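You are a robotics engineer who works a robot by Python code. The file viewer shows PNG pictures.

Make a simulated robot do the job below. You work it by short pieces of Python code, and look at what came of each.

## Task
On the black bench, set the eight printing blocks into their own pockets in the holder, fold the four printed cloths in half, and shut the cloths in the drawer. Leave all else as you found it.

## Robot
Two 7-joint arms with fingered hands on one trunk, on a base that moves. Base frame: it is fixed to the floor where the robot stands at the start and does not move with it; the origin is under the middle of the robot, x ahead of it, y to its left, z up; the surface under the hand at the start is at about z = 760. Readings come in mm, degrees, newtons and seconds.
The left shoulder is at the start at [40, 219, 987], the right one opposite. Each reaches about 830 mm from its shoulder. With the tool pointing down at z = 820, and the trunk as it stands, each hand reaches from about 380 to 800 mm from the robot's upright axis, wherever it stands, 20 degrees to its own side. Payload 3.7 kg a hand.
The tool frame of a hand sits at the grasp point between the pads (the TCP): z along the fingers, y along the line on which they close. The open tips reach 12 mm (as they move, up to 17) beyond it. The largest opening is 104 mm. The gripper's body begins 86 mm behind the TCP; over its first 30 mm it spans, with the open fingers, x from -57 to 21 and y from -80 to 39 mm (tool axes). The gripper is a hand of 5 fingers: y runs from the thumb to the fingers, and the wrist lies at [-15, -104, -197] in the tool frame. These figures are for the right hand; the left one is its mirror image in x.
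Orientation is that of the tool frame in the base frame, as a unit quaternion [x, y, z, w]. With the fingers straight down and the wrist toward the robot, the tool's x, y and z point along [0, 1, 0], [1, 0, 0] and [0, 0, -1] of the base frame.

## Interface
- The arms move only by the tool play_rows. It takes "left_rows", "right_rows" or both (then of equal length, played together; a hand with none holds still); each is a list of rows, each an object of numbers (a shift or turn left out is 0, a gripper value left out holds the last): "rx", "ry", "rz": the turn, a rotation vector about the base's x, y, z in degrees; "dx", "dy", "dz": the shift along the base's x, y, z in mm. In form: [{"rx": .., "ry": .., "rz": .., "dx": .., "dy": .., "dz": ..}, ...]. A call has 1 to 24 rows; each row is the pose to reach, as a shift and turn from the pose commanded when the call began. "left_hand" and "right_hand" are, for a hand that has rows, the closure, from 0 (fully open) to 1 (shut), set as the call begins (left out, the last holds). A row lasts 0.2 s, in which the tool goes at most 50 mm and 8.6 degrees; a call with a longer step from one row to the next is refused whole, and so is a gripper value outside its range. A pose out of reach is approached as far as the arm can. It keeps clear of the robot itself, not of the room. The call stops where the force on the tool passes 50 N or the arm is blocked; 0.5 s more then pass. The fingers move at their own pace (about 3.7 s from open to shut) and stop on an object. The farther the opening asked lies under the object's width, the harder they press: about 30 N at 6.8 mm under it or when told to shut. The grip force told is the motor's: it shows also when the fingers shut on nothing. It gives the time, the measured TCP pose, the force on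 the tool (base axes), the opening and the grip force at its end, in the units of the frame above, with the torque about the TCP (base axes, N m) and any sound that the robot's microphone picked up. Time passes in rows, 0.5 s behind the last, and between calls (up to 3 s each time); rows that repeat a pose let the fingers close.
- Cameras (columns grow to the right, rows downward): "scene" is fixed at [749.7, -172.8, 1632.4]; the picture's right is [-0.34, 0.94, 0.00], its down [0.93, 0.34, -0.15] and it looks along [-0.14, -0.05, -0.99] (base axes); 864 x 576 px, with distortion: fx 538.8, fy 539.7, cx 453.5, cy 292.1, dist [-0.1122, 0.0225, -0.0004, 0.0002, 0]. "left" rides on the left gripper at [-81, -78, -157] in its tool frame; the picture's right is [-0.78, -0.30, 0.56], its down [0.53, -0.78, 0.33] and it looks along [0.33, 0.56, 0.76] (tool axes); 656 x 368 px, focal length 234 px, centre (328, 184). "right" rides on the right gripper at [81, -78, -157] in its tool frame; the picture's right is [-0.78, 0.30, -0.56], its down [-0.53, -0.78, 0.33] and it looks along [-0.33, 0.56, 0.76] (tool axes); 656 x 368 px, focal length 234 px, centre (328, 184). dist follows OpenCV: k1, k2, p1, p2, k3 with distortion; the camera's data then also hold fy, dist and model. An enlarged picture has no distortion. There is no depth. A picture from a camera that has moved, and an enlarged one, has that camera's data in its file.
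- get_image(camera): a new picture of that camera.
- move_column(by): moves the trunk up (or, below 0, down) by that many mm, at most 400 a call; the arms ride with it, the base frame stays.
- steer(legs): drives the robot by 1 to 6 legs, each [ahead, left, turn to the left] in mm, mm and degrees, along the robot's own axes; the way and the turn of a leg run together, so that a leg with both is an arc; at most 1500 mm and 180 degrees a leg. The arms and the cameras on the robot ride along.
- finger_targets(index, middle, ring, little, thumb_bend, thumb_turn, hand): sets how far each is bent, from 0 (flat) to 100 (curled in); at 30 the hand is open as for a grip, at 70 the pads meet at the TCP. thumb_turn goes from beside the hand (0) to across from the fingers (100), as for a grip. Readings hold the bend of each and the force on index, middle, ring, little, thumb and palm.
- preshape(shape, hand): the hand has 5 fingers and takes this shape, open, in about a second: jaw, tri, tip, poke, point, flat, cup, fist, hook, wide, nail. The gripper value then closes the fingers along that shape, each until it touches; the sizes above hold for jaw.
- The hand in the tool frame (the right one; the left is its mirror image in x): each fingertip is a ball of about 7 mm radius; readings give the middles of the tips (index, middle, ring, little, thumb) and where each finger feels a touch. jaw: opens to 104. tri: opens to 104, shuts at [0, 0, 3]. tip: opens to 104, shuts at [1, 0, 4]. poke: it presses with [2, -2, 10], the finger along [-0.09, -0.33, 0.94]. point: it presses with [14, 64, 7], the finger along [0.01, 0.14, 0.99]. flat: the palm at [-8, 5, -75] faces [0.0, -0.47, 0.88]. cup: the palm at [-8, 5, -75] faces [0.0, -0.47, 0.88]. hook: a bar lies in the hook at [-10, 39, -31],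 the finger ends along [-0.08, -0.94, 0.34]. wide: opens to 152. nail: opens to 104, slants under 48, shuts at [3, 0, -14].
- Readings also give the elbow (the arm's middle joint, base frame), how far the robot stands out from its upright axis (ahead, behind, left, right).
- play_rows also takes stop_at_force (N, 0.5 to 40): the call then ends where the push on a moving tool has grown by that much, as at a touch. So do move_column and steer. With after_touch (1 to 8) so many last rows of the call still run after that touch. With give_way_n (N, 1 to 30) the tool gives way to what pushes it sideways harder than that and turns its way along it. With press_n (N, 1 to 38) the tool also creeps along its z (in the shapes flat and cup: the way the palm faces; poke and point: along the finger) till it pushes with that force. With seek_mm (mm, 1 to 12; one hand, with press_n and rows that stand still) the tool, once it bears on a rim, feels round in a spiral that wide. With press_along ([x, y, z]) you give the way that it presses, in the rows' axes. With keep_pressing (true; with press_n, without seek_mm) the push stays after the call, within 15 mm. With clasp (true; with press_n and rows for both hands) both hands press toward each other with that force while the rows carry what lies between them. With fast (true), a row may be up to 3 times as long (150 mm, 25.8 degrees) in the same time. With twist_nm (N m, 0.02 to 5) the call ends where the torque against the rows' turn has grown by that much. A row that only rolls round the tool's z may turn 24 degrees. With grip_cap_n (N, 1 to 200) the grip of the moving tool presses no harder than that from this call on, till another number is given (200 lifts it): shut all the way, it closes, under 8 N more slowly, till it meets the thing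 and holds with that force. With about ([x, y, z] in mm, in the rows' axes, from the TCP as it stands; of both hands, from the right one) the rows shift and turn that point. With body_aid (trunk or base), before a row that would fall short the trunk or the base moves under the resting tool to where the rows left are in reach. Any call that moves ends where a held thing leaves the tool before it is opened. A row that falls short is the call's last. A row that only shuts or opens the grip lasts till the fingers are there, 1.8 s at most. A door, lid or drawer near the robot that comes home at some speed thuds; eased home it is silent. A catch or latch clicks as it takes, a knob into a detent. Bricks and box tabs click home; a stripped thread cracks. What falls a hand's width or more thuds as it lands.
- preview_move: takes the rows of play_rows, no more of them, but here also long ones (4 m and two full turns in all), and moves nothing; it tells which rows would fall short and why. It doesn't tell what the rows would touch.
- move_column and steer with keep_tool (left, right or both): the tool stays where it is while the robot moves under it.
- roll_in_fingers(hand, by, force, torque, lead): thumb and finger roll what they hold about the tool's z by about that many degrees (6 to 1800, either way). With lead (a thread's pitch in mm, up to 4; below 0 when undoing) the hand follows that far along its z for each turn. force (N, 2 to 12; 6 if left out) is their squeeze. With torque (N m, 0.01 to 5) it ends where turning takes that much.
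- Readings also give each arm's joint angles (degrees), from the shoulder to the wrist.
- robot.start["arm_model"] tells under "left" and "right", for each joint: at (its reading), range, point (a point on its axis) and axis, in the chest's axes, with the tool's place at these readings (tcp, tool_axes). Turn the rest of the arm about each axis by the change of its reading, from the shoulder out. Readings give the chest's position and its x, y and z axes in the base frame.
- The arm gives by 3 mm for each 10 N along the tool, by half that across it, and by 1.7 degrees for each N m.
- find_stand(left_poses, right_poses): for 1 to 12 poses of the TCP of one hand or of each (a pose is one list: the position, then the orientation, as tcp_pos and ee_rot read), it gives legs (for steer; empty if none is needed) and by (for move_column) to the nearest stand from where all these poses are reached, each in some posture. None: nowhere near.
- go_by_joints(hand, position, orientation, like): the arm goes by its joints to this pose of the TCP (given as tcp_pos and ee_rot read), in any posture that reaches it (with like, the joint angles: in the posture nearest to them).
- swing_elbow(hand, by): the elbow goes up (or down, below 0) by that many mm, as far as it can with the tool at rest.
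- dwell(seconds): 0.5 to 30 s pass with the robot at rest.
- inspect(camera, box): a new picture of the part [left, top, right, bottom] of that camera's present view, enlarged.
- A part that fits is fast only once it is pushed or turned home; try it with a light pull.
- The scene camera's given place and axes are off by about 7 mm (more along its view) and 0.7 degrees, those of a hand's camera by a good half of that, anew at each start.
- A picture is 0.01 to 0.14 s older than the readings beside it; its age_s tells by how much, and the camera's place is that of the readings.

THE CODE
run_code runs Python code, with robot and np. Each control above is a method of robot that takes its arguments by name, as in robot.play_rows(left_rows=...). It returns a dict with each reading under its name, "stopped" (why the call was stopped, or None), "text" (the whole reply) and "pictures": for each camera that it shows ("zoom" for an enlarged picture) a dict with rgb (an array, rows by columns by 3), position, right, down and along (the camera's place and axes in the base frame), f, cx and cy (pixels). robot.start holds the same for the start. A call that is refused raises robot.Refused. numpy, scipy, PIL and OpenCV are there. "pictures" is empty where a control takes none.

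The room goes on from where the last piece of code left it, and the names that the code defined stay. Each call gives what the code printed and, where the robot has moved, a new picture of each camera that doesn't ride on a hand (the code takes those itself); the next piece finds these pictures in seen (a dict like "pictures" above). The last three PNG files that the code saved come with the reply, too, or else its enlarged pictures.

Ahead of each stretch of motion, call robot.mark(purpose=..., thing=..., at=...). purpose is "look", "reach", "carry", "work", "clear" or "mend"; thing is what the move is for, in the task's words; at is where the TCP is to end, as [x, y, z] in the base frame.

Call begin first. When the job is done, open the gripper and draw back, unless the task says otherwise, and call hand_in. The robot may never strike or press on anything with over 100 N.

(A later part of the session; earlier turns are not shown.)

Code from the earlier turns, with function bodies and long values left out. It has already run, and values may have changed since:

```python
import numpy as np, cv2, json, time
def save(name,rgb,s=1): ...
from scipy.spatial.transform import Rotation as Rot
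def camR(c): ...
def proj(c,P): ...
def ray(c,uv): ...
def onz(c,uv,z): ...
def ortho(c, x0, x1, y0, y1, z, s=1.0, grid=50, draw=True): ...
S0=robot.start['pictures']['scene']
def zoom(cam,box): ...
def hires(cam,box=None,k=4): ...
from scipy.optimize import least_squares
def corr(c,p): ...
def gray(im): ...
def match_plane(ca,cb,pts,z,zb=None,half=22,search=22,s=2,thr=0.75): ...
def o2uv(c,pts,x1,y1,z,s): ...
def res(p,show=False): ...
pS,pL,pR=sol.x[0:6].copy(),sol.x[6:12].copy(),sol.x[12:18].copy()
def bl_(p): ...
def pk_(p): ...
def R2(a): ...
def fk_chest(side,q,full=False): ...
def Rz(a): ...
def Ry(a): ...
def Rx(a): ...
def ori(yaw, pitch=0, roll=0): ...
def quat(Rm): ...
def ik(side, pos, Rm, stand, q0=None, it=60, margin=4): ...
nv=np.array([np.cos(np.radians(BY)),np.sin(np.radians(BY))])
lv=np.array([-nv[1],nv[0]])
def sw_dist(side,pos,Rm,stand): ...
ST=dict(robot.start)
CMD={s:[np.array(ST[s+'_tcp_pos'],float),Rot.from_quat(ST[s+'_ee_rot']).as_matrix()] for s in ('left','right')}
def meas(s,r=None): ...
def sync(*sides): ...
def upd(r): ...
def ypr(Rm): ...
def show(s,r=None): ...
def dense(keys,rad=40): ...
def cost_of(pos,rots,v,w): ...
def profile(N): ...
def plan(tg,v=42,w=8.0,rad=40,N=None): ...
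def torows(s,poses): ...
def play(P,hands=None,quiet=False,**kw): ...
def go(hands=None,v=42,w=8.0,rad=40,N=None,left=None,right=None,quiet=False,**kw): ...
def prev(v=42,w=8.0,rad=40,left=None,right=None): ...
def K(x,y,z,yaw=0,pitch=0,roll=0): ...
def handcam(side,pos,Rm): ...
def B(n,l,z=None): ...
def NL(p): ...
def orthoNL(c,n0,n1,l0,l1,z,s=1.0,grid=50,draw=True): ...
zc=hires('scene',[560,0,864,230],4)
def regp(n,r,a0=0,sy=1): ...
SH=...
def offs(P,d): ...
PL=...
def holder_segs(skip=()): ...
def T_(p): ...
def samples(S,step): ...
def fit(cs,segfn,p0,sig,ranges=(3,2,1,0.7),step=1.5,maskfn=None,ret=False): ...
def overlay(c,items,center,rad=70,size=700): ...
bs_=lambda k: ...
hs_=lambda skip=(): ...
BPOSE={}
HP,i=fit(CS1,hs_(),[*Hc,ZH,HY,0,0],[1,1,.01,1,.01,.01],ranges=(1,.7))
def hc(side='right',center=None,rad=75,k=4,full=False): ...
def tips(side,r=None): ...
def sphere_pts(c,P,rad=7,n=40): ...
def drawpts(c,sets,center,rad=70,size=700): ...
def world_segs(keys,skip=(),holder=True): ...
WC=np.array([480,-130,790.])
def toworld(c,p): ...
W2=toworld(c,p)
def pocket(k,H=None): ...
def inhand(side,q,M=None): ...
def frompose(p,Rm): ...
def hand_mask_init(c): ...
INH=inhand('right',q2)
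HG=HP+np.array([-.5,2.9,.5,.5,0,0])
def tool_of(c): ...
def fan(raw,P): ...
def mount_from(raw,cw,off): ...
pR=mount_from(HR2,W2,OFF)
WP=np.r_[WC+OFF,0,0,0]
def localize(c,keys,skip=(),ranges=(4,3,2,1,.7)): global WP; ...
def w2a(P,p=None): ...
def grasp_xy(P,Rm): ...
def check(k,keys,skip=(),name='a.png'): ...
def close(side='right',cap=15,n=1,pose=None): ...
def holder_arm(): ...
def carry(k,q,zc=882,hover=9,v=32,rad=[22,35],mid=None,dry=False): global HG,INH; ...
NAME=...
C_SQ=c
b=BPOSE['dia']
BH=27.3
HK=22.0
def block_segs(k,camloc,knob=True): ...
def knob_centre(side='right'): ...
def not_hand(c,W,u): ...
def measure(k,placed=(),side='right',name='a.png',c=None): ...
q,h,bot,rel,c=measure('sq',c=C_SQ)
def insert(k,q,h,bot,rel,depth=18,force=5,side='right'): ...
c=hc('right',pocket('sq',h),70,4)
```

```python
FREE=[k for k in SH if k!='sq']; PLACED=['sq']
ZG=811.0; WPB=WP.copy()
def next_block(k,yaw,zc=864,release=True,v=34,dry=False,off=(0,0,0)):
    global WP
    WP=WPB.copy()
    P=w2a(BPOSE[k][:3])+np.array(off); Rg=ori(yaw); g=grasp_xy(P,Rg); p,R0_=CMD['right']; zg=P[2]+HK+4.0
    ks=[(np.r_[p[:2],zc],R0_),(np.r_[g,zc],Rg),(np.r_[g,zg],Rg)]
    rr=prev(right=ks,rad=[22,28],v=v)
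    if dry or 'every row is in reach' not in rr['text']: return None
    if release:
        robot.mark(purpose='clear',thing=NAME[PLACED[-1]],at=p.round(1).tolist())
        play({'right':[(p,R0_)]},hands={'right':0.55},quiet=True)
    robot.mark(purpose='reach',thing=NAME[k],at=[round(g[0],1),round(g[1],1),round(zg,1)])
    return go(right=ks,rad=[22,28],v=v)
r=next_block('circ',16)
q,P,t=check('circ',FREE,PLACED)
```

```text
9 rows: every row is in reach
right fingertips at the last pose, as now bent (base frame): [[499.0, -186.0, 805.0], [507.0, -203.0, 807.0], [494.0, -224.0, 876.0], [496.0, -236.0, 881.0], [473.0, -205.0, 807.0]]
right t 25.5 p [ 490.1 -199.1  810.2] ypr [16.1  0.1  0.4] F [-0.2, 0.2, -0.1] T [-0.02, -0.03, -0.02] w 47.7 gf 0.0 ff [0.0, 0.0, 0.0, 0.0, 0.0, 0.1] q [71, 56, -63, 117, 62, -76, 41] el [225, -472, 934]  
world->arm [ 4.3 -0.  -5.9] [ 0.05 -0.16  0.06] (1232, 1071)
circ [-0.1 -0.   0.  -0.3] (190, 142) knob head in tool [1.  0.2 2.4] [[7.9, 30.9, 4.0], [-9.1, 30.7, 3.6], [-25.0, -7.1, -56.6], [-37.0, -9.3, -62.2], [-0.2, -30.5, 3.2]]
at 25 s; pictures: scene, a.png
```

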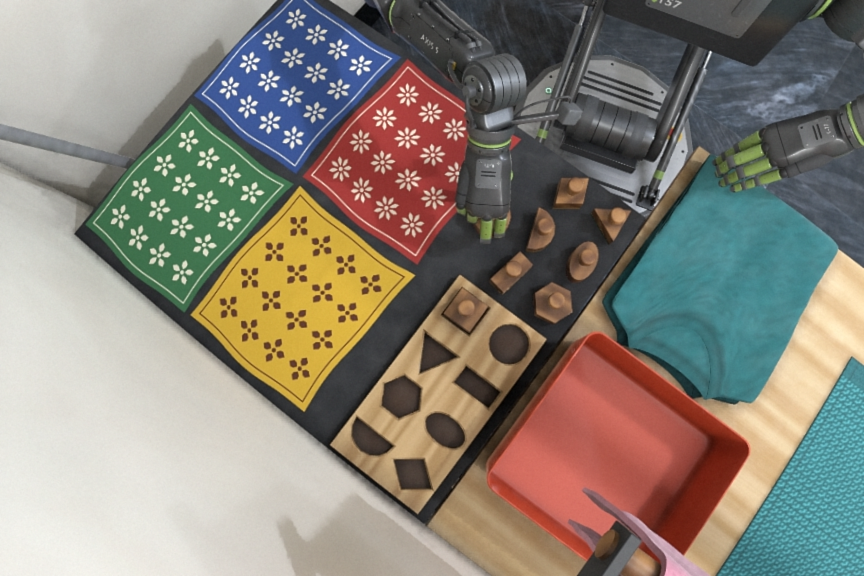

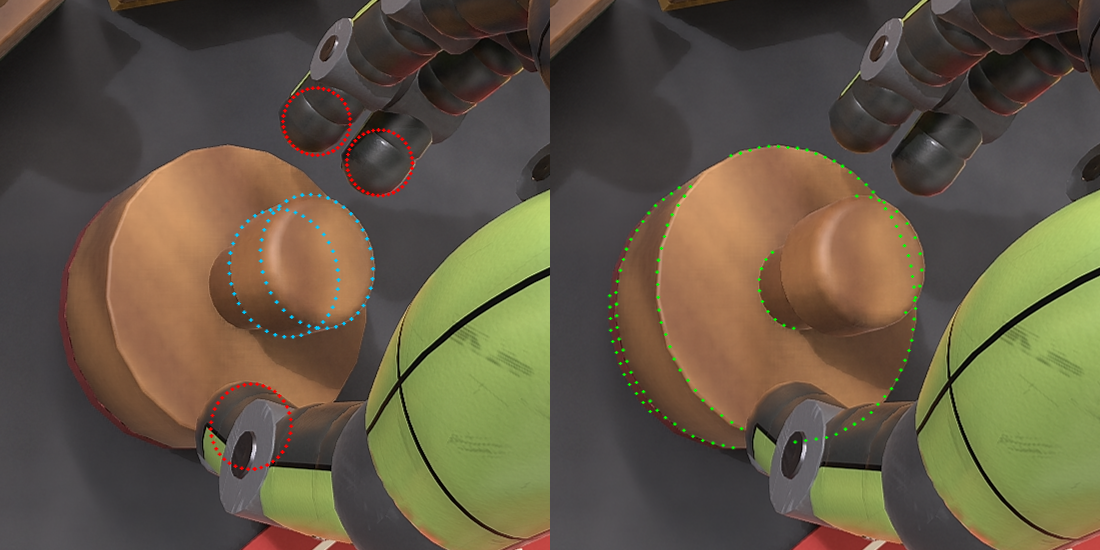

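```python
def grip(t):
    pc,Rc_=CMD['right']; d=Rc_@(t-np.array([0,-0.5,4.0])); 
    if np.linalg.norm(d)>1.2: r=close(n=2,pose=(pc+d,Rc_))
    else: r=close()
    tc_=r.get('right_touch'); ok=tc_ is not None and all(tc_[i] is not None for i in (0,1,4))
    if ok:
        kc=knob_centre(); ft=np.array(r['right_fingertips']); print('knob centre',kc.round(1)); ok=abs(kc[0])<3.0 and abs(ft[0,1]-ft[1,1])<6.5 and r['right_gripper_force']>4
    print('grip ok',ok); return ok
if grip(t):
    r=carry('circ',q)
    if r and not r['stopped']: q,h,bot,rel,c=measure('circ',PLACED)
```

```text
right t 26.3 p [ 490.4 -197.7  811.9] ypr [16.1  0.1  0.4] F [-0.2, 0.2, 0.0] T [-0.02, -0.02, -0.02] w 30.8 gf 0.2 ff [0.0, 0.1, 0.1, 0.0, 0.1, 0.0] q [71, 56, -63, 117, 62, -77, 42] el [226, -471, 935]  
[[7.8, 22.1, 4.1], [-8.3, 21.3, 3.6], [-25.0, -7.1, -56.6], [-37.0, -9.3, -62.2], [0.6, -23.0, 3.0]] None [59.0, 59.0, 95.0, 96.0, 59.0, 100.0]
grip ok False
at 26 s; pictures: scene
```

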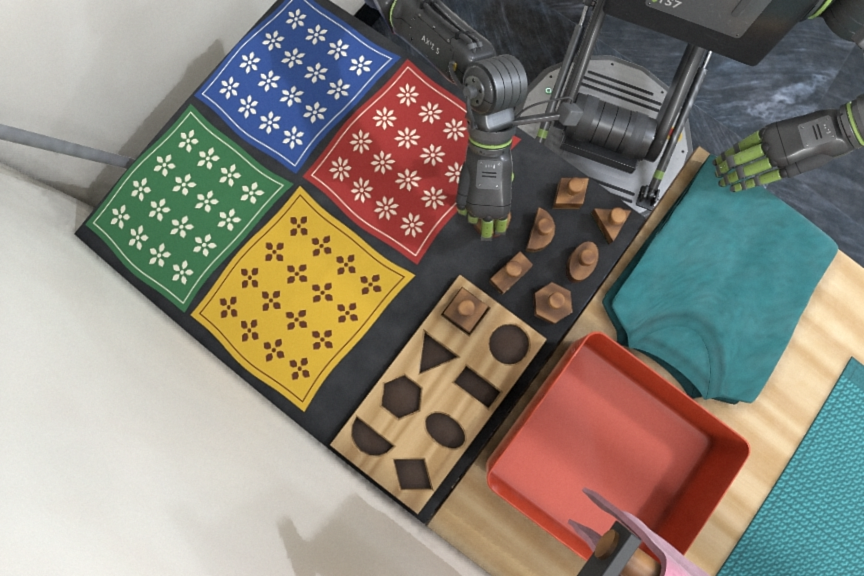

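```python
def gripok(r):
    tc_=r.get('right_touch'); ok=tc_ is not None and all(tc_[i] is not None for i in (0,1,4))
    if ok:
        kc=knob_centre(); ft=np.array(r['right_fingertips']); print('knob centre',kc.round(1)); ok=abs(kc[0])<3.0 and abs(ft[0,1]-ft[1,1])<6.5 and r['right_gripper_force']>4
    print('grip ok',ok); return ok
def grip(t):
    pc,Rc_=CMD['right']; d=Rc_@(t-np.array([0,-0.5,4.0])); 
    return gripok(close(n=7,pose=(pc+d,Rc_)) if np.linalg.norm(d)>1.2 else close())
if gripok(close(n=3)):
    r=carry('circ',q)
    if r and not r['stopped']: q,h,bot,rel,c=measure('circ',PLACED)
```

```text
right t 27.7 p [ 490.4 -197.6  811.7] ypr [16.1  0.1  0.4] F [-0.2, 0.1, 0.1] T [-0.01, -0.02, 0.0] w 18.8 gf 10.6 ff [4.5, 4.8, 0.0, 0.0, 9.4, 0.0] q [71, 56, -63, 117, 62, -77, 42] el [226, -471, 935]  
[[8.5, 13.9, 2.9], [-8.9, 14.9, 3.9], [-25.6, -6.5, -61.1], [-35.7, -9.0, -66.0], [0.1, -17.7, 2.7]] [[6.2, 9.6, 3.8], [-6.3, 10.4, 4.2], None, None, [-0.1, -12.7, 2.8]] [65.0, 65.0, 99.0, 100.0, 62.0, 100.0]
knob centre [-0.7 -0.5  3.6]
grip ok True
turn 0.9 end [ 677.  -102.8  838.9] [16.9 -0.   0. ]
11 rows: every row is in reach
right fingertips at the last pose, as now bent (base frame): [[687.0, -90.0, 835.0], [693.0, -107.0, 834.0], [677.0, -129.0, 899.0], [680.0, -140.0, 904.0], [659.0, -108.0, 835.0]]
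right t 30.5 p [ 676.4 -102.4  838.1] ypr [17.2  0.   0.3] F [-0.3, -0.1, -0.9] T [0.02, -0.05, -0.01] w 18.1 gf 10.4 ff [5.6, 5.6, 0.0, 0.1, 9.6, 0.0] q [84, 20, -67, 61, 62, -70, 21] el [344, -309, 964]  
block [ 676.1 -102.8  813.4  -16.7    0.5    0.4] (186, 142) head vs prior [ 0.4 -0.   1.2  0.3  0.6  0.3]
holder [ 781.7 -180.2  780.4  -17.2   -0.4   -0.2] (598, 548)
bottom-pocket (holder axes) [1.9 0.1 6.3] yaw,tilt [0.4 0.9 0.5]
at 30 s; pictures: scene, a.png
```

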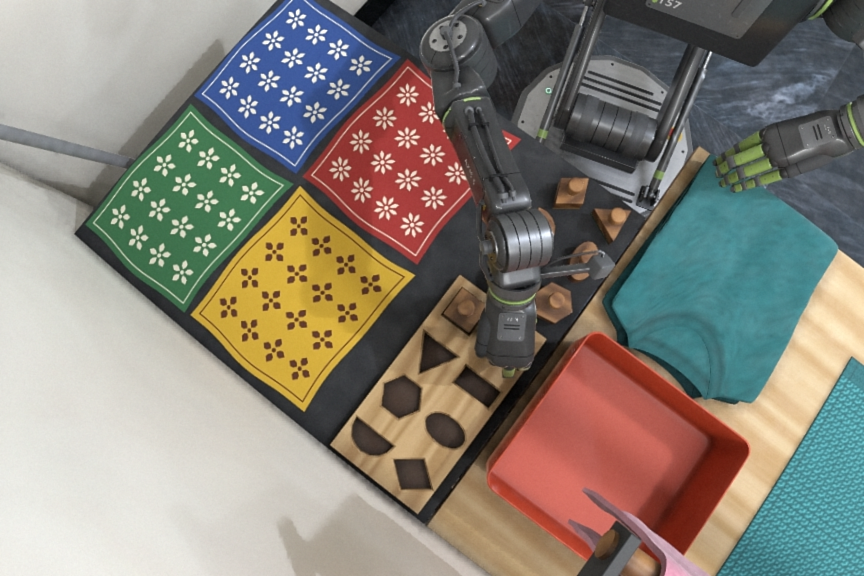

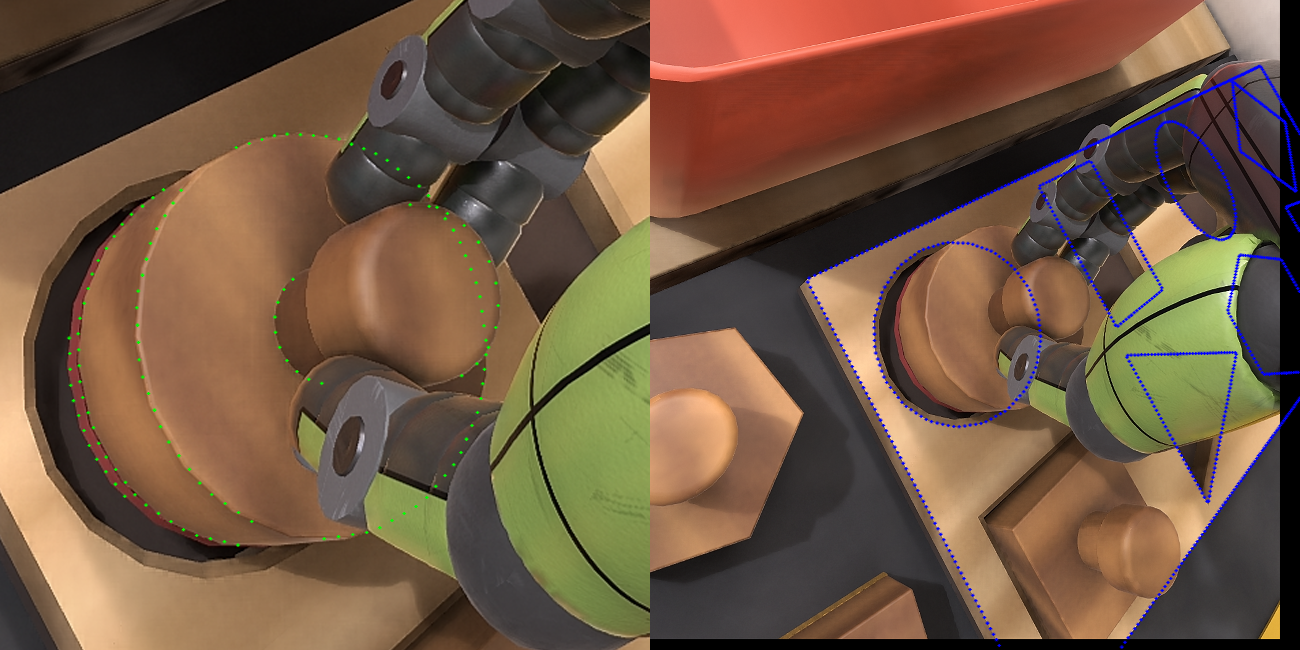

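```python
def insert(k,q,h,bot,rel,depth=17,force=5,side='right'):
    p,Rm=meas(side); pc,Rc_=CMD[side]
    A=T_(h)@T_(q).T; rv=Rot.from_matrix(A).as_rotvec()
    if k=='circ': rv[2]=np.radians(-((rel[0]+9)%18-9))
    rv[:2]*=0.7
    A=Rot.from_rotvec(rv).as_matrix()
    b=q[:3]+T_(q)@np.array([0,0,-BH]); pk=pocket(k,h)
    tgt=pk+A@(p-b)+(pc-p)*np.array([1,1,0]); R1=A@Rc_; top=tgt[2]
    zs=[top+min(4,bot[2]-1),top+2,top-1.5,top-5.5,top-10,top-13.5,top-depth]
    r=play({side:[(np.r_[tgt[:2],z],R1) for z in zs]},stop_at_force=force)
    s=top-meas(side)[0][2]; print('sunk',round(s,1),'xy off',(meas(side)[0]-tgt)[:2].round(1))
    return s
def done(k): FREE.remove(k); PLACED.append(k)
s=insert('circ',q,h,bot,rel)
if s>11:
    done('circ'); r=next_block('tri',38)
    if r: q,P,t=check('tri',FREE,PLACED)
```

```text
right t 32.6 p [ 674.6 -101.   819.3] ypr [16.7  0.2 -0.6] F [-0.1, -0.5, 1.2] T [-0.01, -0.06, -0.01] w 17.1 gf 14.9 ff [7.4, 8.1, 0.0, 0.1, 14.1, 0.0] q [82, 20, -68, 62, 59, -70, 23] el [343, -310, 954] STOP stopped in row 7 (right hand): the force on the tool changed by as much as was asked; the commanded pose now lies on the row's line, as far along as the tool got
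sunk 12.5 xy off [-0.4  0.7]
12 rows: every row is in reach
right fingertips at the last pose, as now bent (base frame): [[435.0, 5.0, 807.0], [447.0, -8.0, 806.0], [443.0, -32.0, 876.0], [449.0, -42.0, 880.0], [416.0, -21.0, 807.0]]
right t 36.8 p [429.9  -9.8 810.2] ypr [37.8 -0.2 -0.1] F [0.0, 0.0, 0.0] T [0.01, 0.01, 0.0] w 46.9 gf 0.0 ff [0.0, 0.0, 0.0, 0.1, 0.0, 0.1] q [75, 30, -69, 119, 58, -82, 46] el [315, -363, 922]  
world->arm [ 2.9 -0.4 -5.5] [ 0.04 -0.59 -0.15] (331, 286)
tri [-0.4  0.6  0.   0.3] (205, 173) knob head in tool [ 2.3 -0.7  3.6] [[9.0, 31.2, 4.1], [-7.8, 31.6, 4.6], [-24.8, -7.3, -55.4], [-36.1, -8.3, -62.4], [-0.8, -31.6, 3.0]]
at 37 s; pictures: scene, a.png
```

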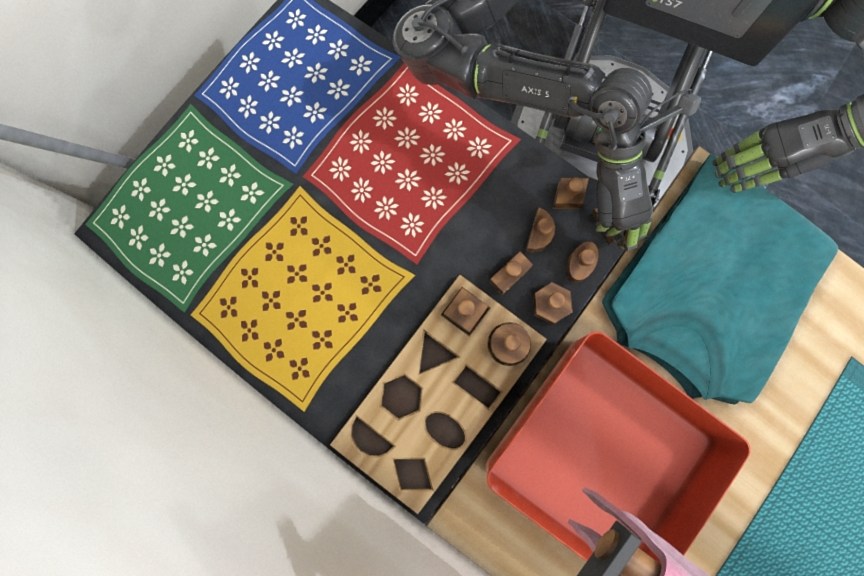

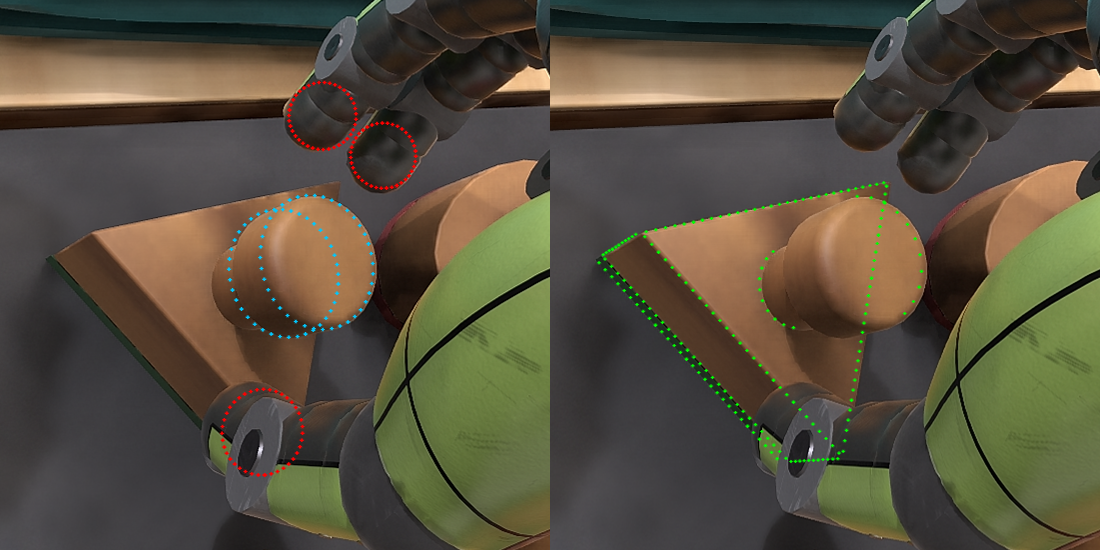

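```python
HR4=hires('right',None,2); save('b.png',(HR4['rgb']/255.)**0.7*255)
if grip(t):
    r=carry('tri',q,zc=891,hover=11)
    if r and not r['stopped']: q,h,bot,rel,c=measure('tri',PLACED)
```

```text
right t 38.6 p [427.7  -7.8 811.6] ypr [37.8 -0.2 -0.1] F [-0.4, -0.1, 0.4] T [-0.01, 0.02, -0.01] w 16.5 gf 10.4 ff [4.2, 6.3, 0.0, 0.1, 10.5, 0.0] q [75, 30, -69, 120, 58, -82, 46] el [316, -361, 922]  
[[9.2, 13.6, 4.0], [-9.3, 15.5, 4.4], [-24.5, -7.6, -59.3], [-36.5, -8.0, -64.5], [-0.2, -17.6, 3.1]] [[6.0, 10.3, 3.7], [-7.4, 11.8, 3.9], None, None, [-1.1, -12.5, 3.8]] [65.0, 63.0, 98.0, 99.0, 63.0, 100.0]
knob centre [-1.7  0.4  3.8]
grip ok True
turn -35.1 end [ 729.9 -209.8  842.4] [ 2.9 -0.   0. ]
16 rows: every row is in reach
right fingertips at the last pose, as now bent (base frame): [[742.0, -201.0, 838.0], [746.0, -218.0, 838.0], [724.0, -235.0, 901.0], [724.0, -247.0, 907.0], [713.0, -211.0, 839.0]]
right t 42.3 p [ 730.4 -210.1  841.5] ypr [ 3.  -0.2  0. ] F [-0.5, 0.0, -0.5] T [0.01, -0.06, 0.0] w 15.6 gf 10.5 ff [4.7, 7.8, 0.1, 0.0, 10.4, 0.0] q [87, 18, -63, 39, 58, -68, 15] el [347, -300, 979]  
block [ 731.1 -212.6  815.6  -18.2    0.5    1.2] (197, 119) head vs prior [ 0.5  0.2  1.1 -1.2  0.4  1.2]
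holder [ 782.5 -180.2  779.2  -17.2   -0.3    0. ] (1025, 954)
bottom-pocket (holder axes) [ 2.  -3.2  8.9] yaw,tilt [-1.   0.8  1.1]
at 42 s; pictures: scene, b.png, a.png
```

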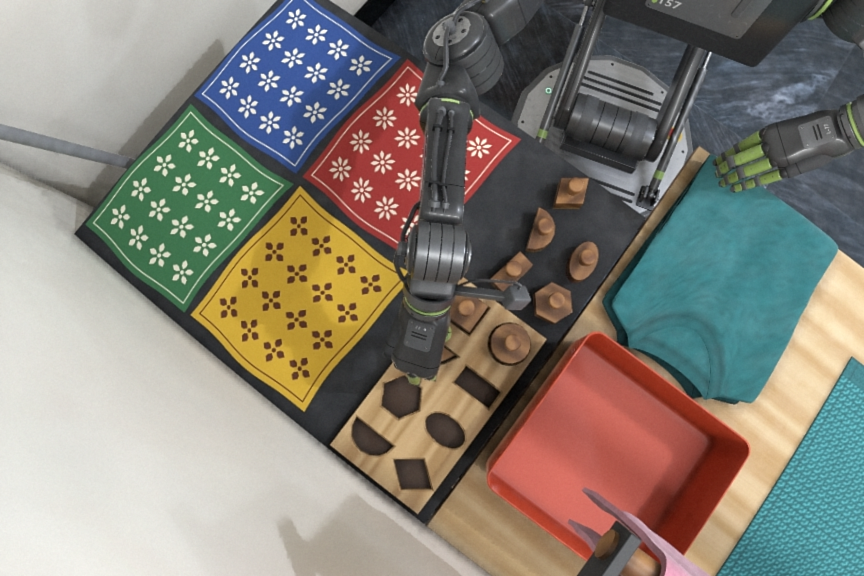

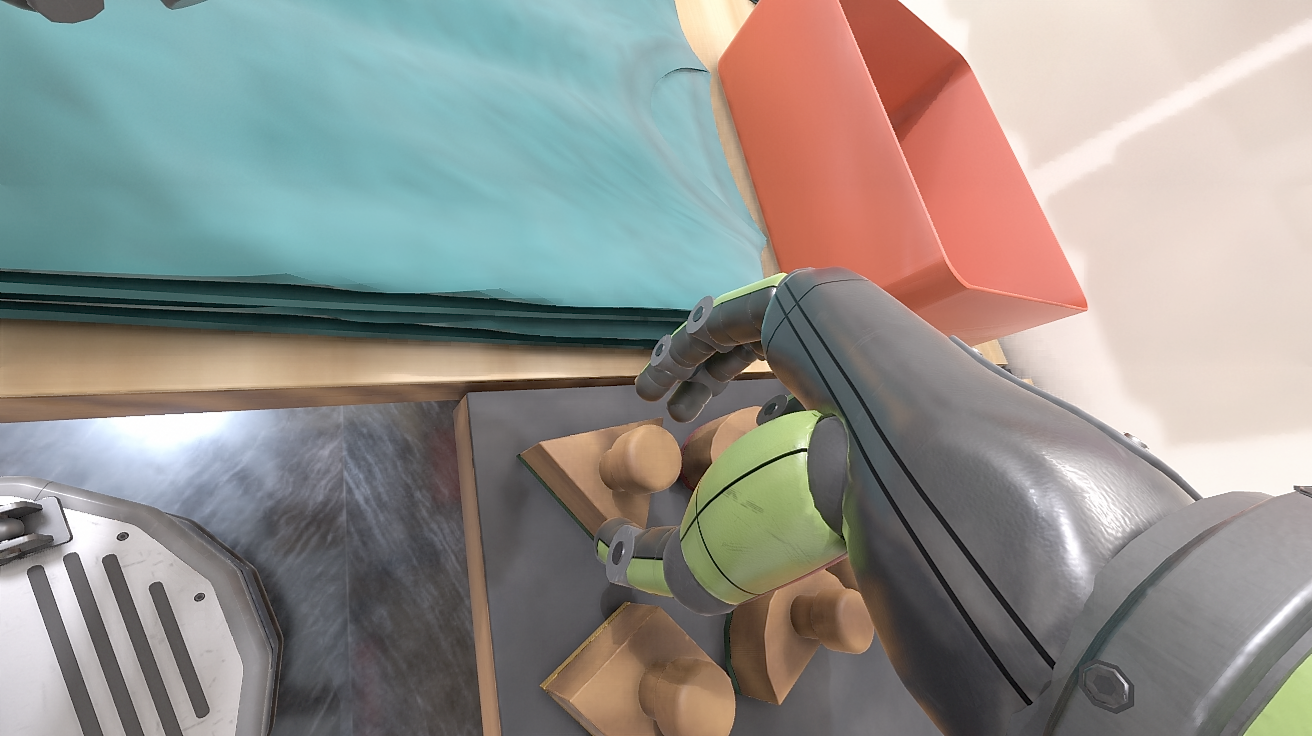

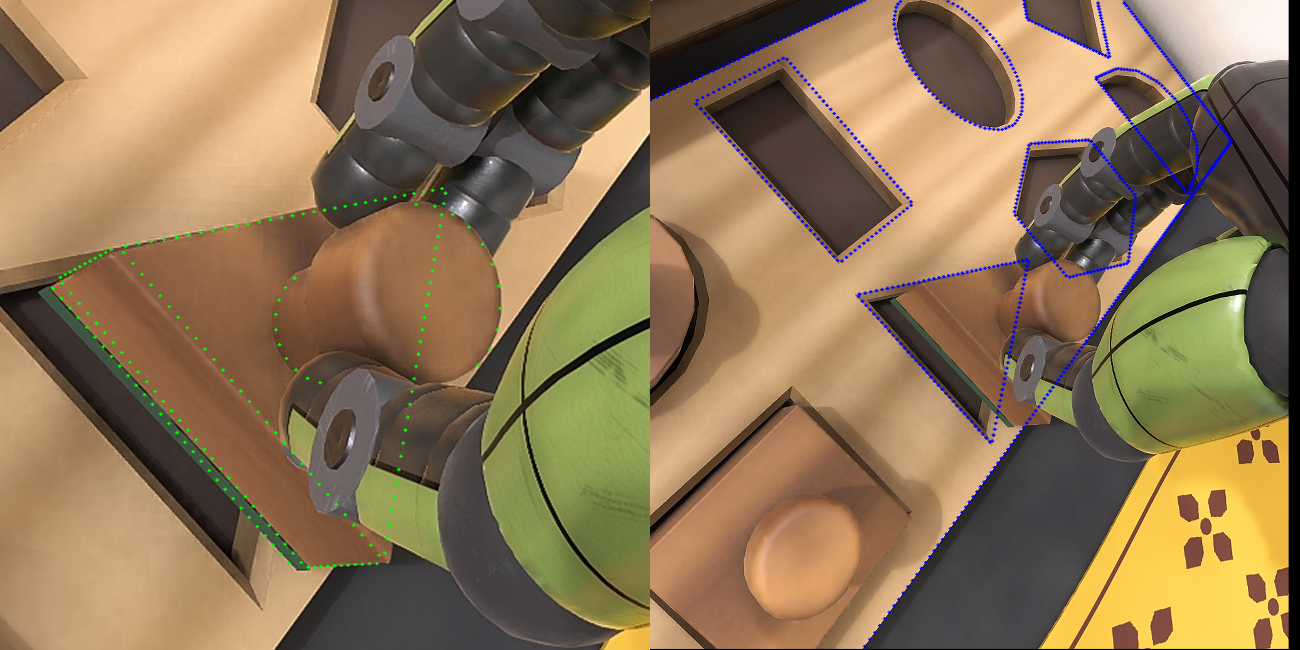

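```python
q,h,bot,rel,c=measure('tri',PLACED,c=c,name='b.png') if False else (q,h,bot,rel,c)
q[:2]+=[-0.4,0.3]
s=insert('tri',q,h,bot,rel)
if s>11:
    done('tri'); r=next_block('dia',78,zc=868,off=(-0.7,0.7,0))
    if r: q,P,t=check('dia',FREE,PLACED)
```

```text
right t 44.6 p [ 729.  -206.6  819.7] ypr [ 3.9  0.7 -0.8] F [0.3, -1.0, 1.4] T [0.05, -0.05, 0.02] w 15.2 gf 15.2 ff [7.7, 10.3, 0.1, 0.0, 14.2, 0.0] q [85, 20, -67, 43, 59, -65, 18] el [344, -309, 968] STOP stopped in row 7 (right hand): the force on the tool changed by as much as was asked; the commanded pose now lies on the row's line, as far along as the tool got
sunk 12.8 xy off [ 0.3 -0.7]
15 rows: every row is in reach
right fingertips at the last pose, as now bent (base frame): [[398.0, -72.0, 806.0], [417.0, -72.0, 806.0], [428.0, -95.0, 876.0], [440.0, -99.0, 881.0], [401.0, -103.0, 807.0]]
right t 49.6 p [404.4 -86.5 810.3] ypr [77.8 -0.5 -0. ] F [0.0, 0.1, -0.2] T [0.01, -0.01, 0.0] w 46.5 gf 0.0 ff [0.0, 0.0, 0.1, 0.2, 0.0, 0.1] q [68, 45, -58, 116, 90, -75, -12] el [263, -431, 907]  
world->arm [ 3.1  0.1 -5. ] [ 0.43 -0.66  0.75] (200, 171)
dia [-0.4 -0.  -0.  -0.1] (232, 201) knob head in tool [ 0.7 -1.   1.3] [[9.4, 30.1, 3.9], [-9.1, 32.1, 3.7], [-24.4, -7.1, -54.8], [-36.7, -8.2, -62.0], [-0.3, -31.6, 2.9]]
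at 50 s; pictures: scene, a.png
```

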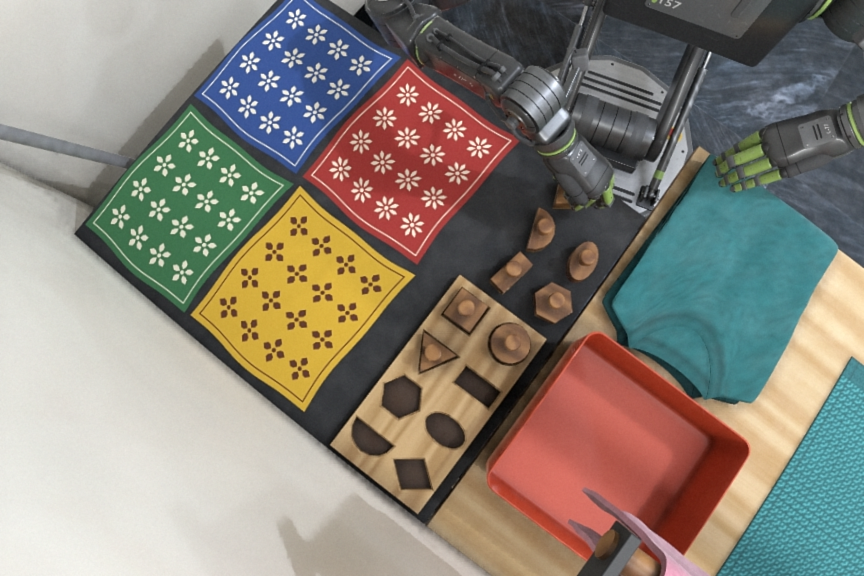

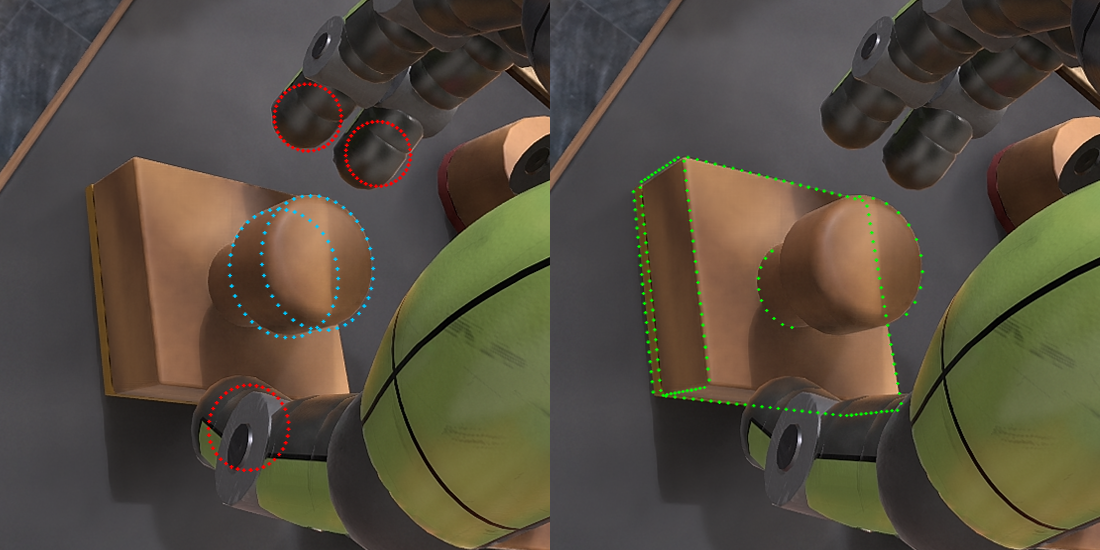

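```python
HR5=hires('right',None,2); save('b.png',(HR5['rgb']/255.)**0.7*255)
zcc=corr(zc,pS)
for zz in (740,780,820,860):
    print(zz,onz(zcc,[(848,333),(205,115)],zz)[:,:2].round().tolist())
ok=grip(np.array([0.4,-0.7,2.3]))
```

```text
740 [[16.0, 174.0], [11.0, -131.0]]
780 [[49.0, 159.0], [44.0, -133.0]]
820 [[82.0, 143.0], [77.0, -134.0]]
860 [[115.0, 128.0], [110.0, -136.0]]
right t 52.2 p [403.9 -86.1 812.3] ypr [77.8 -0.5 -0. ] F [-1.2, 0.1, 1.6] T [-0.04, -0.01, -0.02] w 15.8 gf 12.5 ff [5.0, 5.4, 0.1, 0.0, 11.1, 0.0] q [68, 45, -58, 116, 90, -75, -12] el [264, -431, 908]  
[[9.5, 13.6, 3.7], [-9.8, 13.2, 3.7], [-25.2, -5.7, -63.8], [-36.4, -7.1, -69.0], [-0.4, -18.9, 3.4]] [[7.0, 9.7, 4.2], [-7.4, 8.5, 4.3], None, None, [1.0, -12.8, 3.3]] [65.0, 65.0, 100.0, 100.0, 63.0, 100.0]
knob centre [ 0.6 -0.7  3.9]
grip ok True
at 52 s; pictures: scene, b.png
```

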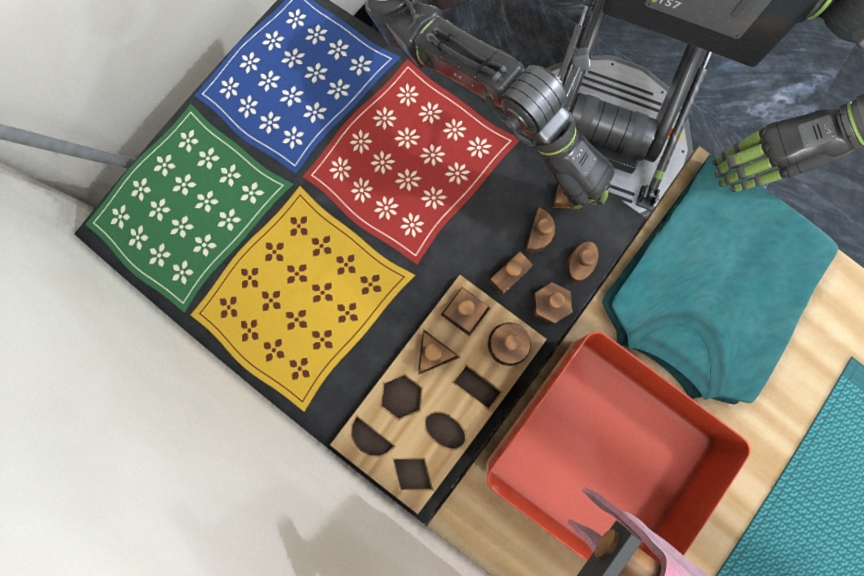

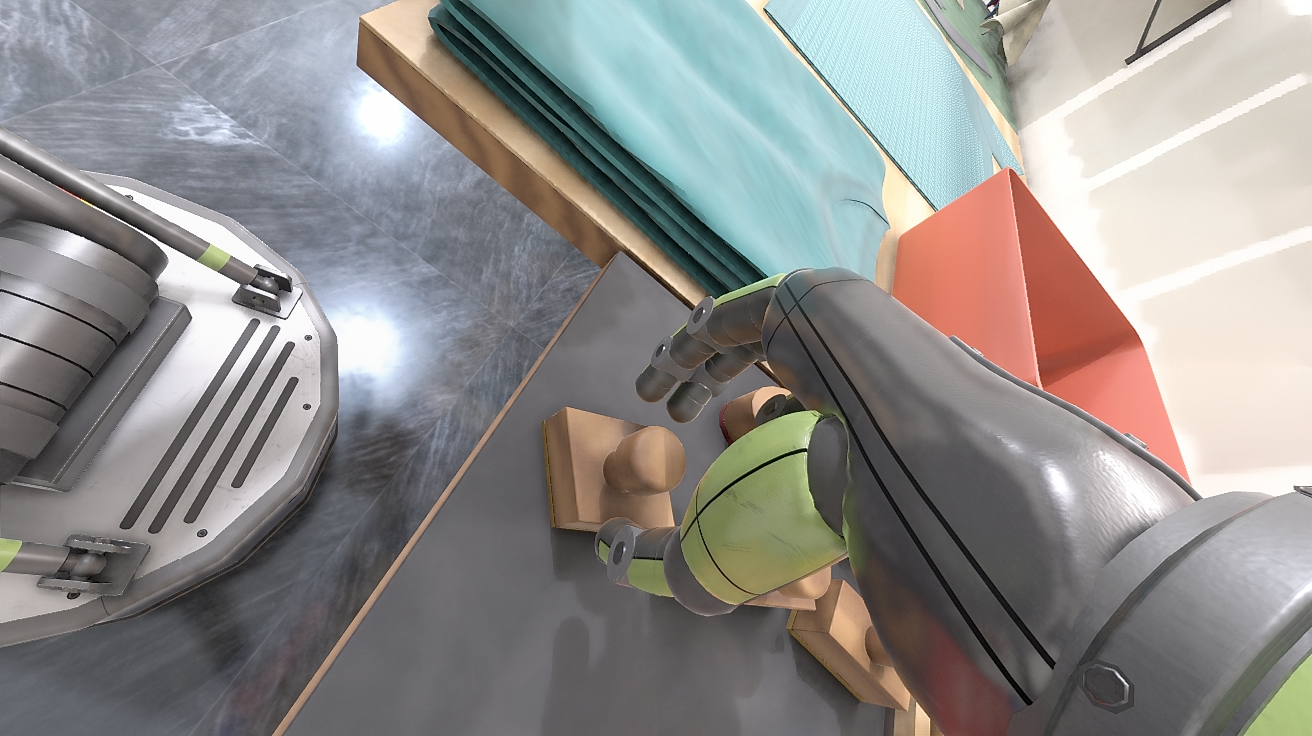

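```python
def tri2(c1,u1,c2,u2):
    da,db=ray(c1,[u1])[0],ray(c2,[u2])[0]; t=np.linalg.lstsq(np.c_[da,-db],c2['position']-c1['position'],rcond=None)[0]
    A,Bp=c1['position']+da*t[0],c2['position']+db*t[1]; return (A+Bp)/2,np.linalg.norm(A-Bp)
S0c=corr(S0,pS)
print(tri2(S0c,(749,446),corr(HR5,pR),(1012,168)),tri2(S0c,(596,333),corr(HR4,pR),(950,282)),tri2(S0c,(488,472),corr(HR4,pR),(1086,308)))
p,Rm=meas('right'); qa=frompose(w2a(q[:3]),Rz(q[3]+0.3)); qa[:2]=(p+Rm@np.array([0.6,-0.7,0]))[:2]; qa[2]=p[2]-3.9-HK; INH=inhand('right',qa)
WP=WPB.copy(); HG=holder_arm(); HG[:3]=[782.3,-180.3,779.5]; HG[3]=-17.2; HG[4:]=0
d=HG[3]-qa[3]; R1=Rz(d)@CMD['right'][1]; print(d,ypr(R1))
ks=[(np.r_[CMD['right'][0][:2],893],CMD['right'][1]),(np.array([700,-160,893.]),R1)]
rr=prev(right=ks,rad=22,v=32)
```

```text
(array([704.9045852 , 262.94792964, 867.31692998]), np.float64(4.838509677242627)) (array([622.69407863,   0.7163765 , 864.53131671]), np.float64(4.255779922644966)) (array([857.39557664, -78.35181736, 868.9460106 ]), np.float64(3.81619819039823))
-74.94693836202896 [ 3.05306164 -0.          0.        ]
14 rows: every row is in reach
right fingertips at the last pose, as now bent (base frame): [[713.0, -150.0, 888.0], [713.0, -168.0, 888.0], [695.0, -185.0, 956.0], [695.0, -197.0, 962.0], [681.0, -161.0, 889.0]]
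at 52 s; pictures: scene
```

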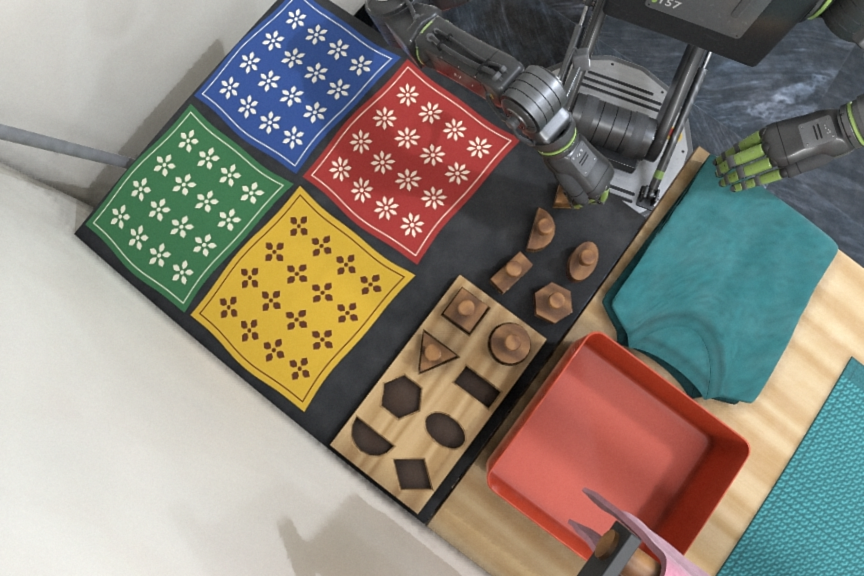

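```python
robot.mark(purpose='carry',thing=NAME['dia'],at=[915,-177,820])
r=go(right=ks,rad=22,v=32)
if not r['stopped']:
    r=upd(robot.steer(legs=[[112,-43,20]],keep_tool='right')); sync(); show('right'); show('left'); print(r['robot x, y, heading'],r['chest position'],r['stands out'],r['stopped']); print(r['text'][-400:])
```

```text
right t 55.6 p [ 699.9 -159.5  891.5] ypr [ 3.5 -0.4  0.1] F [-0.3, 0.2, -0.7] T [-0.02, -0.06, -0.01] w 15.0 gf 15.0 ff [5.9, 7.7, 0.1, 0.0, 14.1, 0.1] q [91, 19, -66, 51, 59, -76, 26] el [346, -305, 1000]  
right t 59.0 p [ 699.5 -159.3  892. ] ypr [ 3.2 -0.6  0.3] F [-0.3, 0.1, -0.4] T [-0.01, -0.03, 0.0] w 14.6 gf 12.3 ff [5.9, 8.3, 0.0, 0.1, 12.6, 0.1] q [84, 64, -62, 110, 64, -93, 56] el [472, -421, 978]  
left t 59.0 p [346.6 222.2 890.5] ypr [-39.9   0.    0.1] F [0.4, 0.0, 0.1] T [0.0, 0.06, -0.03] w 103.7 gf 0.0 ff [0.0, 0.1, 0.1, 0.0, 0.0, 0.0] q [91, 70, -63, 140, -77, 71, -166] el [97, 514, 996]  
[116.5, -22.1, 20.2] [117.5, -22.7, 983.8] [550.0, 430.0, 580.0, 570.0] None
, [-7.3, 9.0, 4.5], -, -, [0.1, -12.9, 4.3]]
right_joint angles: [84.4, 63.7, -62.2, 109.7, 63.5, -93.1, 56.1]
right_elbow: [471.9, -420.9, 977.9]
trunk travel left (down, up): [-221.0, 250.0]
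robot x, y, heading: [116.5, -22.1, 20.2]
stands out: [550.0, 430.0, 580.0, 570.0]
chest position: [117.5, -22.7, 983.8]
chest axes: [[0.9393, 0.3432, -0.0004], [-0.3432, 0.9393, 0.0001], [0.0004, 0.0, 1.0]]
at 59 s; pictures: scene
```

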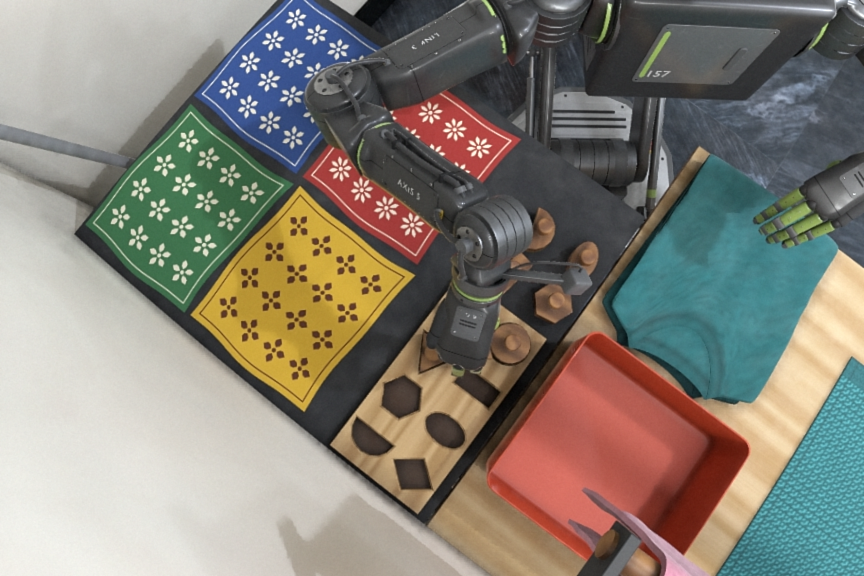

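```python
q,h,bot,rel,c=measure('dia',PLACED)
HSx=corr(hires('scene',[310,300,530,550],5),pS)
a=orthoNL(HSx,660,1020,-60,200,764,2.4,20); b=orthoNL(HSx,660,1020,-60,200,930,2.4,20)
save('b.png',np.hstack([a,b])); print(NL(meas('right')[0]))
cw=corr(hires('right',[330,0,560,150],4),pR); save('c.png',cw['rgb'])
```

```text
block [ 698.7 -159.3  866.3  -18.5   -0.7    0.1] (208, 194) head vs prior [ 0.2  0.6  0.2 -1.6 -1.  -0.3]
holder [ 781.7 -181.4  778.8  -17.3    0.    -0. ] (990, 918)
bottom-pocket (holder axes) [-211.5  -46.7   60.2] yaw,tilt [-1.2 -0.8  0.1]
[715.246473    55.67066433]
at 59 s; pictures: a.png, b.png, c.png
```

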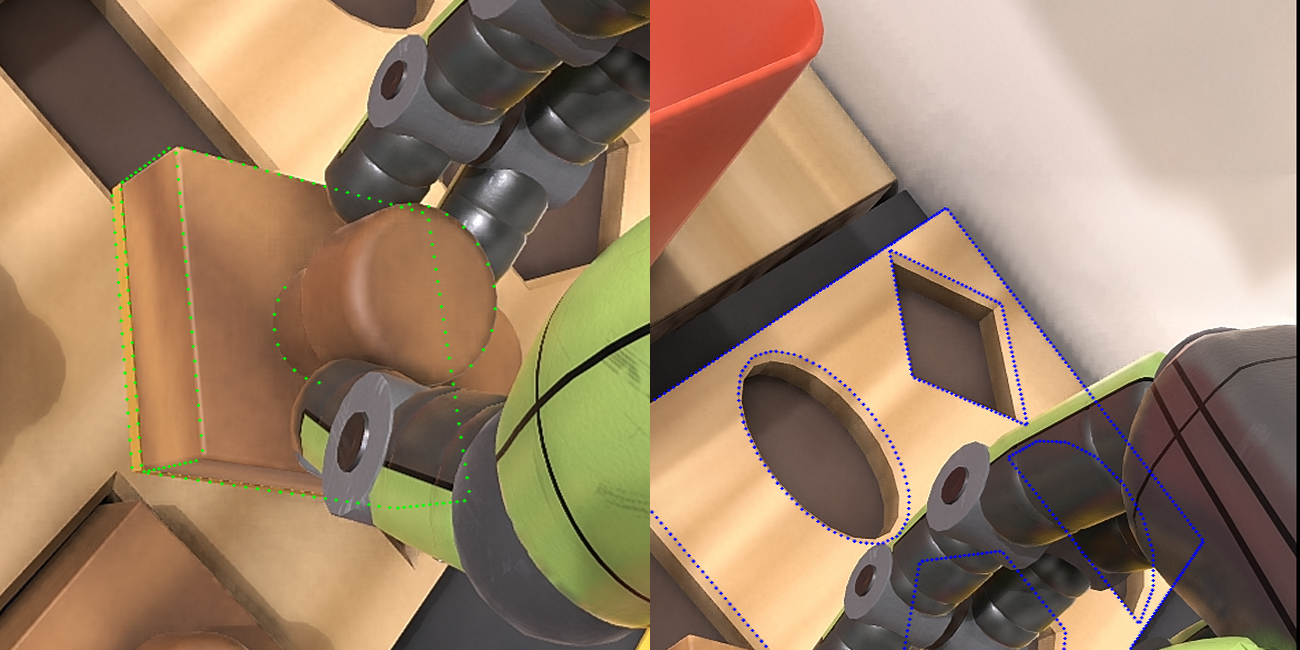

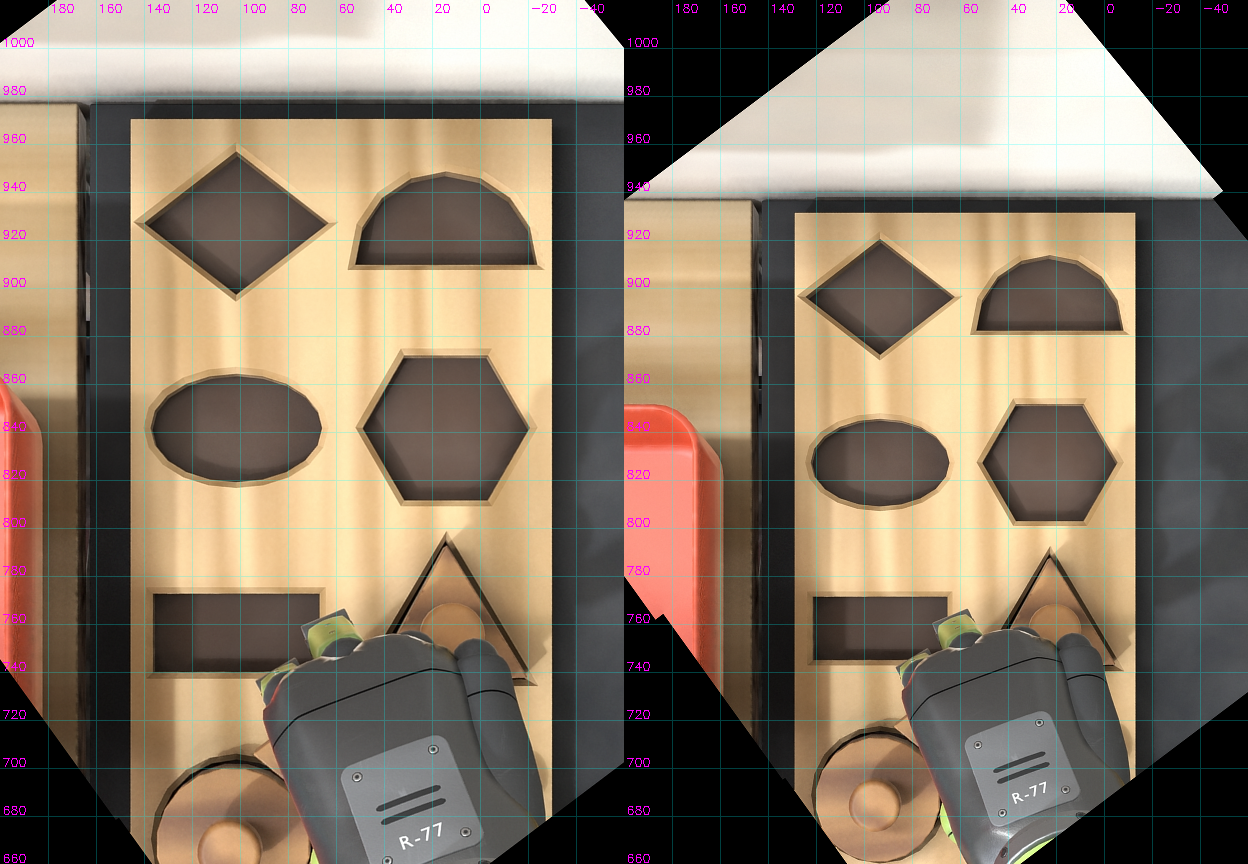

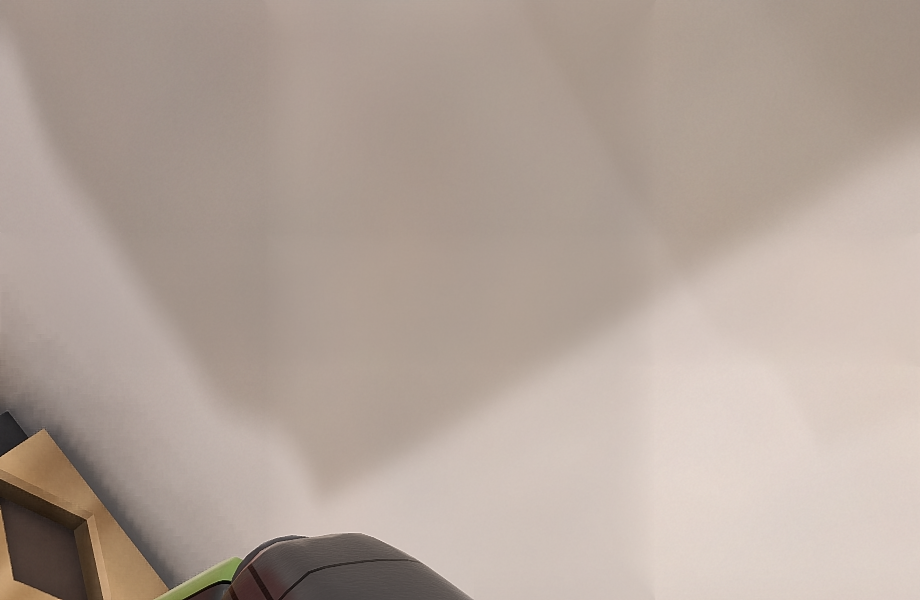

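```python
WPn=np.r_[WC+(h[:3]-HP[:3]),0,0,0]; cww=dict(cw); cww['position']=cw['position']-(h[:3]-HP[:3])
for (n_,l_) in ((1004,48),(1005,47)):
    us=proj(HSx,[B(n_,l_,764)])[0]
    P,e=tri2(HSx,us,cww,(322,497)); print(P.round(1),NL(P).round(1),e)
def wallview(c,n,l0,l1,z0,z1,s=3):
    ls=l1-np.arange(int((l1-l0)*s))/s; zs=z1-np.arange(int((z1-z0)*s))/s; Z,Lm=np.meshgrid(zs,ls,indexing='ij')
    P=np.stack([n*nv[0]+Lm*lv[0],n*nv[1]+Lm*lv[1],Z],-1); uv=proj(c,P).astype(np.float32)
    return cv2.remap(c['rgb'],uv[...,0],uv[...,1],cv2.INTER_LINEAR)
a=corr(zoom('scene',[260,430,460,576]),pS); b=corr(zoom('right',[330,0,600,160]),pR); b['position']=b['position']-(h[:3]-HP[:3])
def st(im): 
    g=im.astype(float).mean(2); lo,hi=np.percentile(g[g>100],[3,97]); return np.repeat(((g-lo)/(hi-lo)).clip(0,1)[...,None]*255,3,2)
save('a.png',np.vstack([np.hstack([st(wallview(c_,n_,-40,160,740,960,2)) for n_ in (977,987,997)]) for c_ in (a,b)]))
```

```text
[ 948.2 -243.6  859.7] [977.8  49.1] 0.20842636445326734
[ 949.1 -244.4  859.1] [978.9  48.5] 0.5260410184512333
at 59 s; pictures: a.png
```

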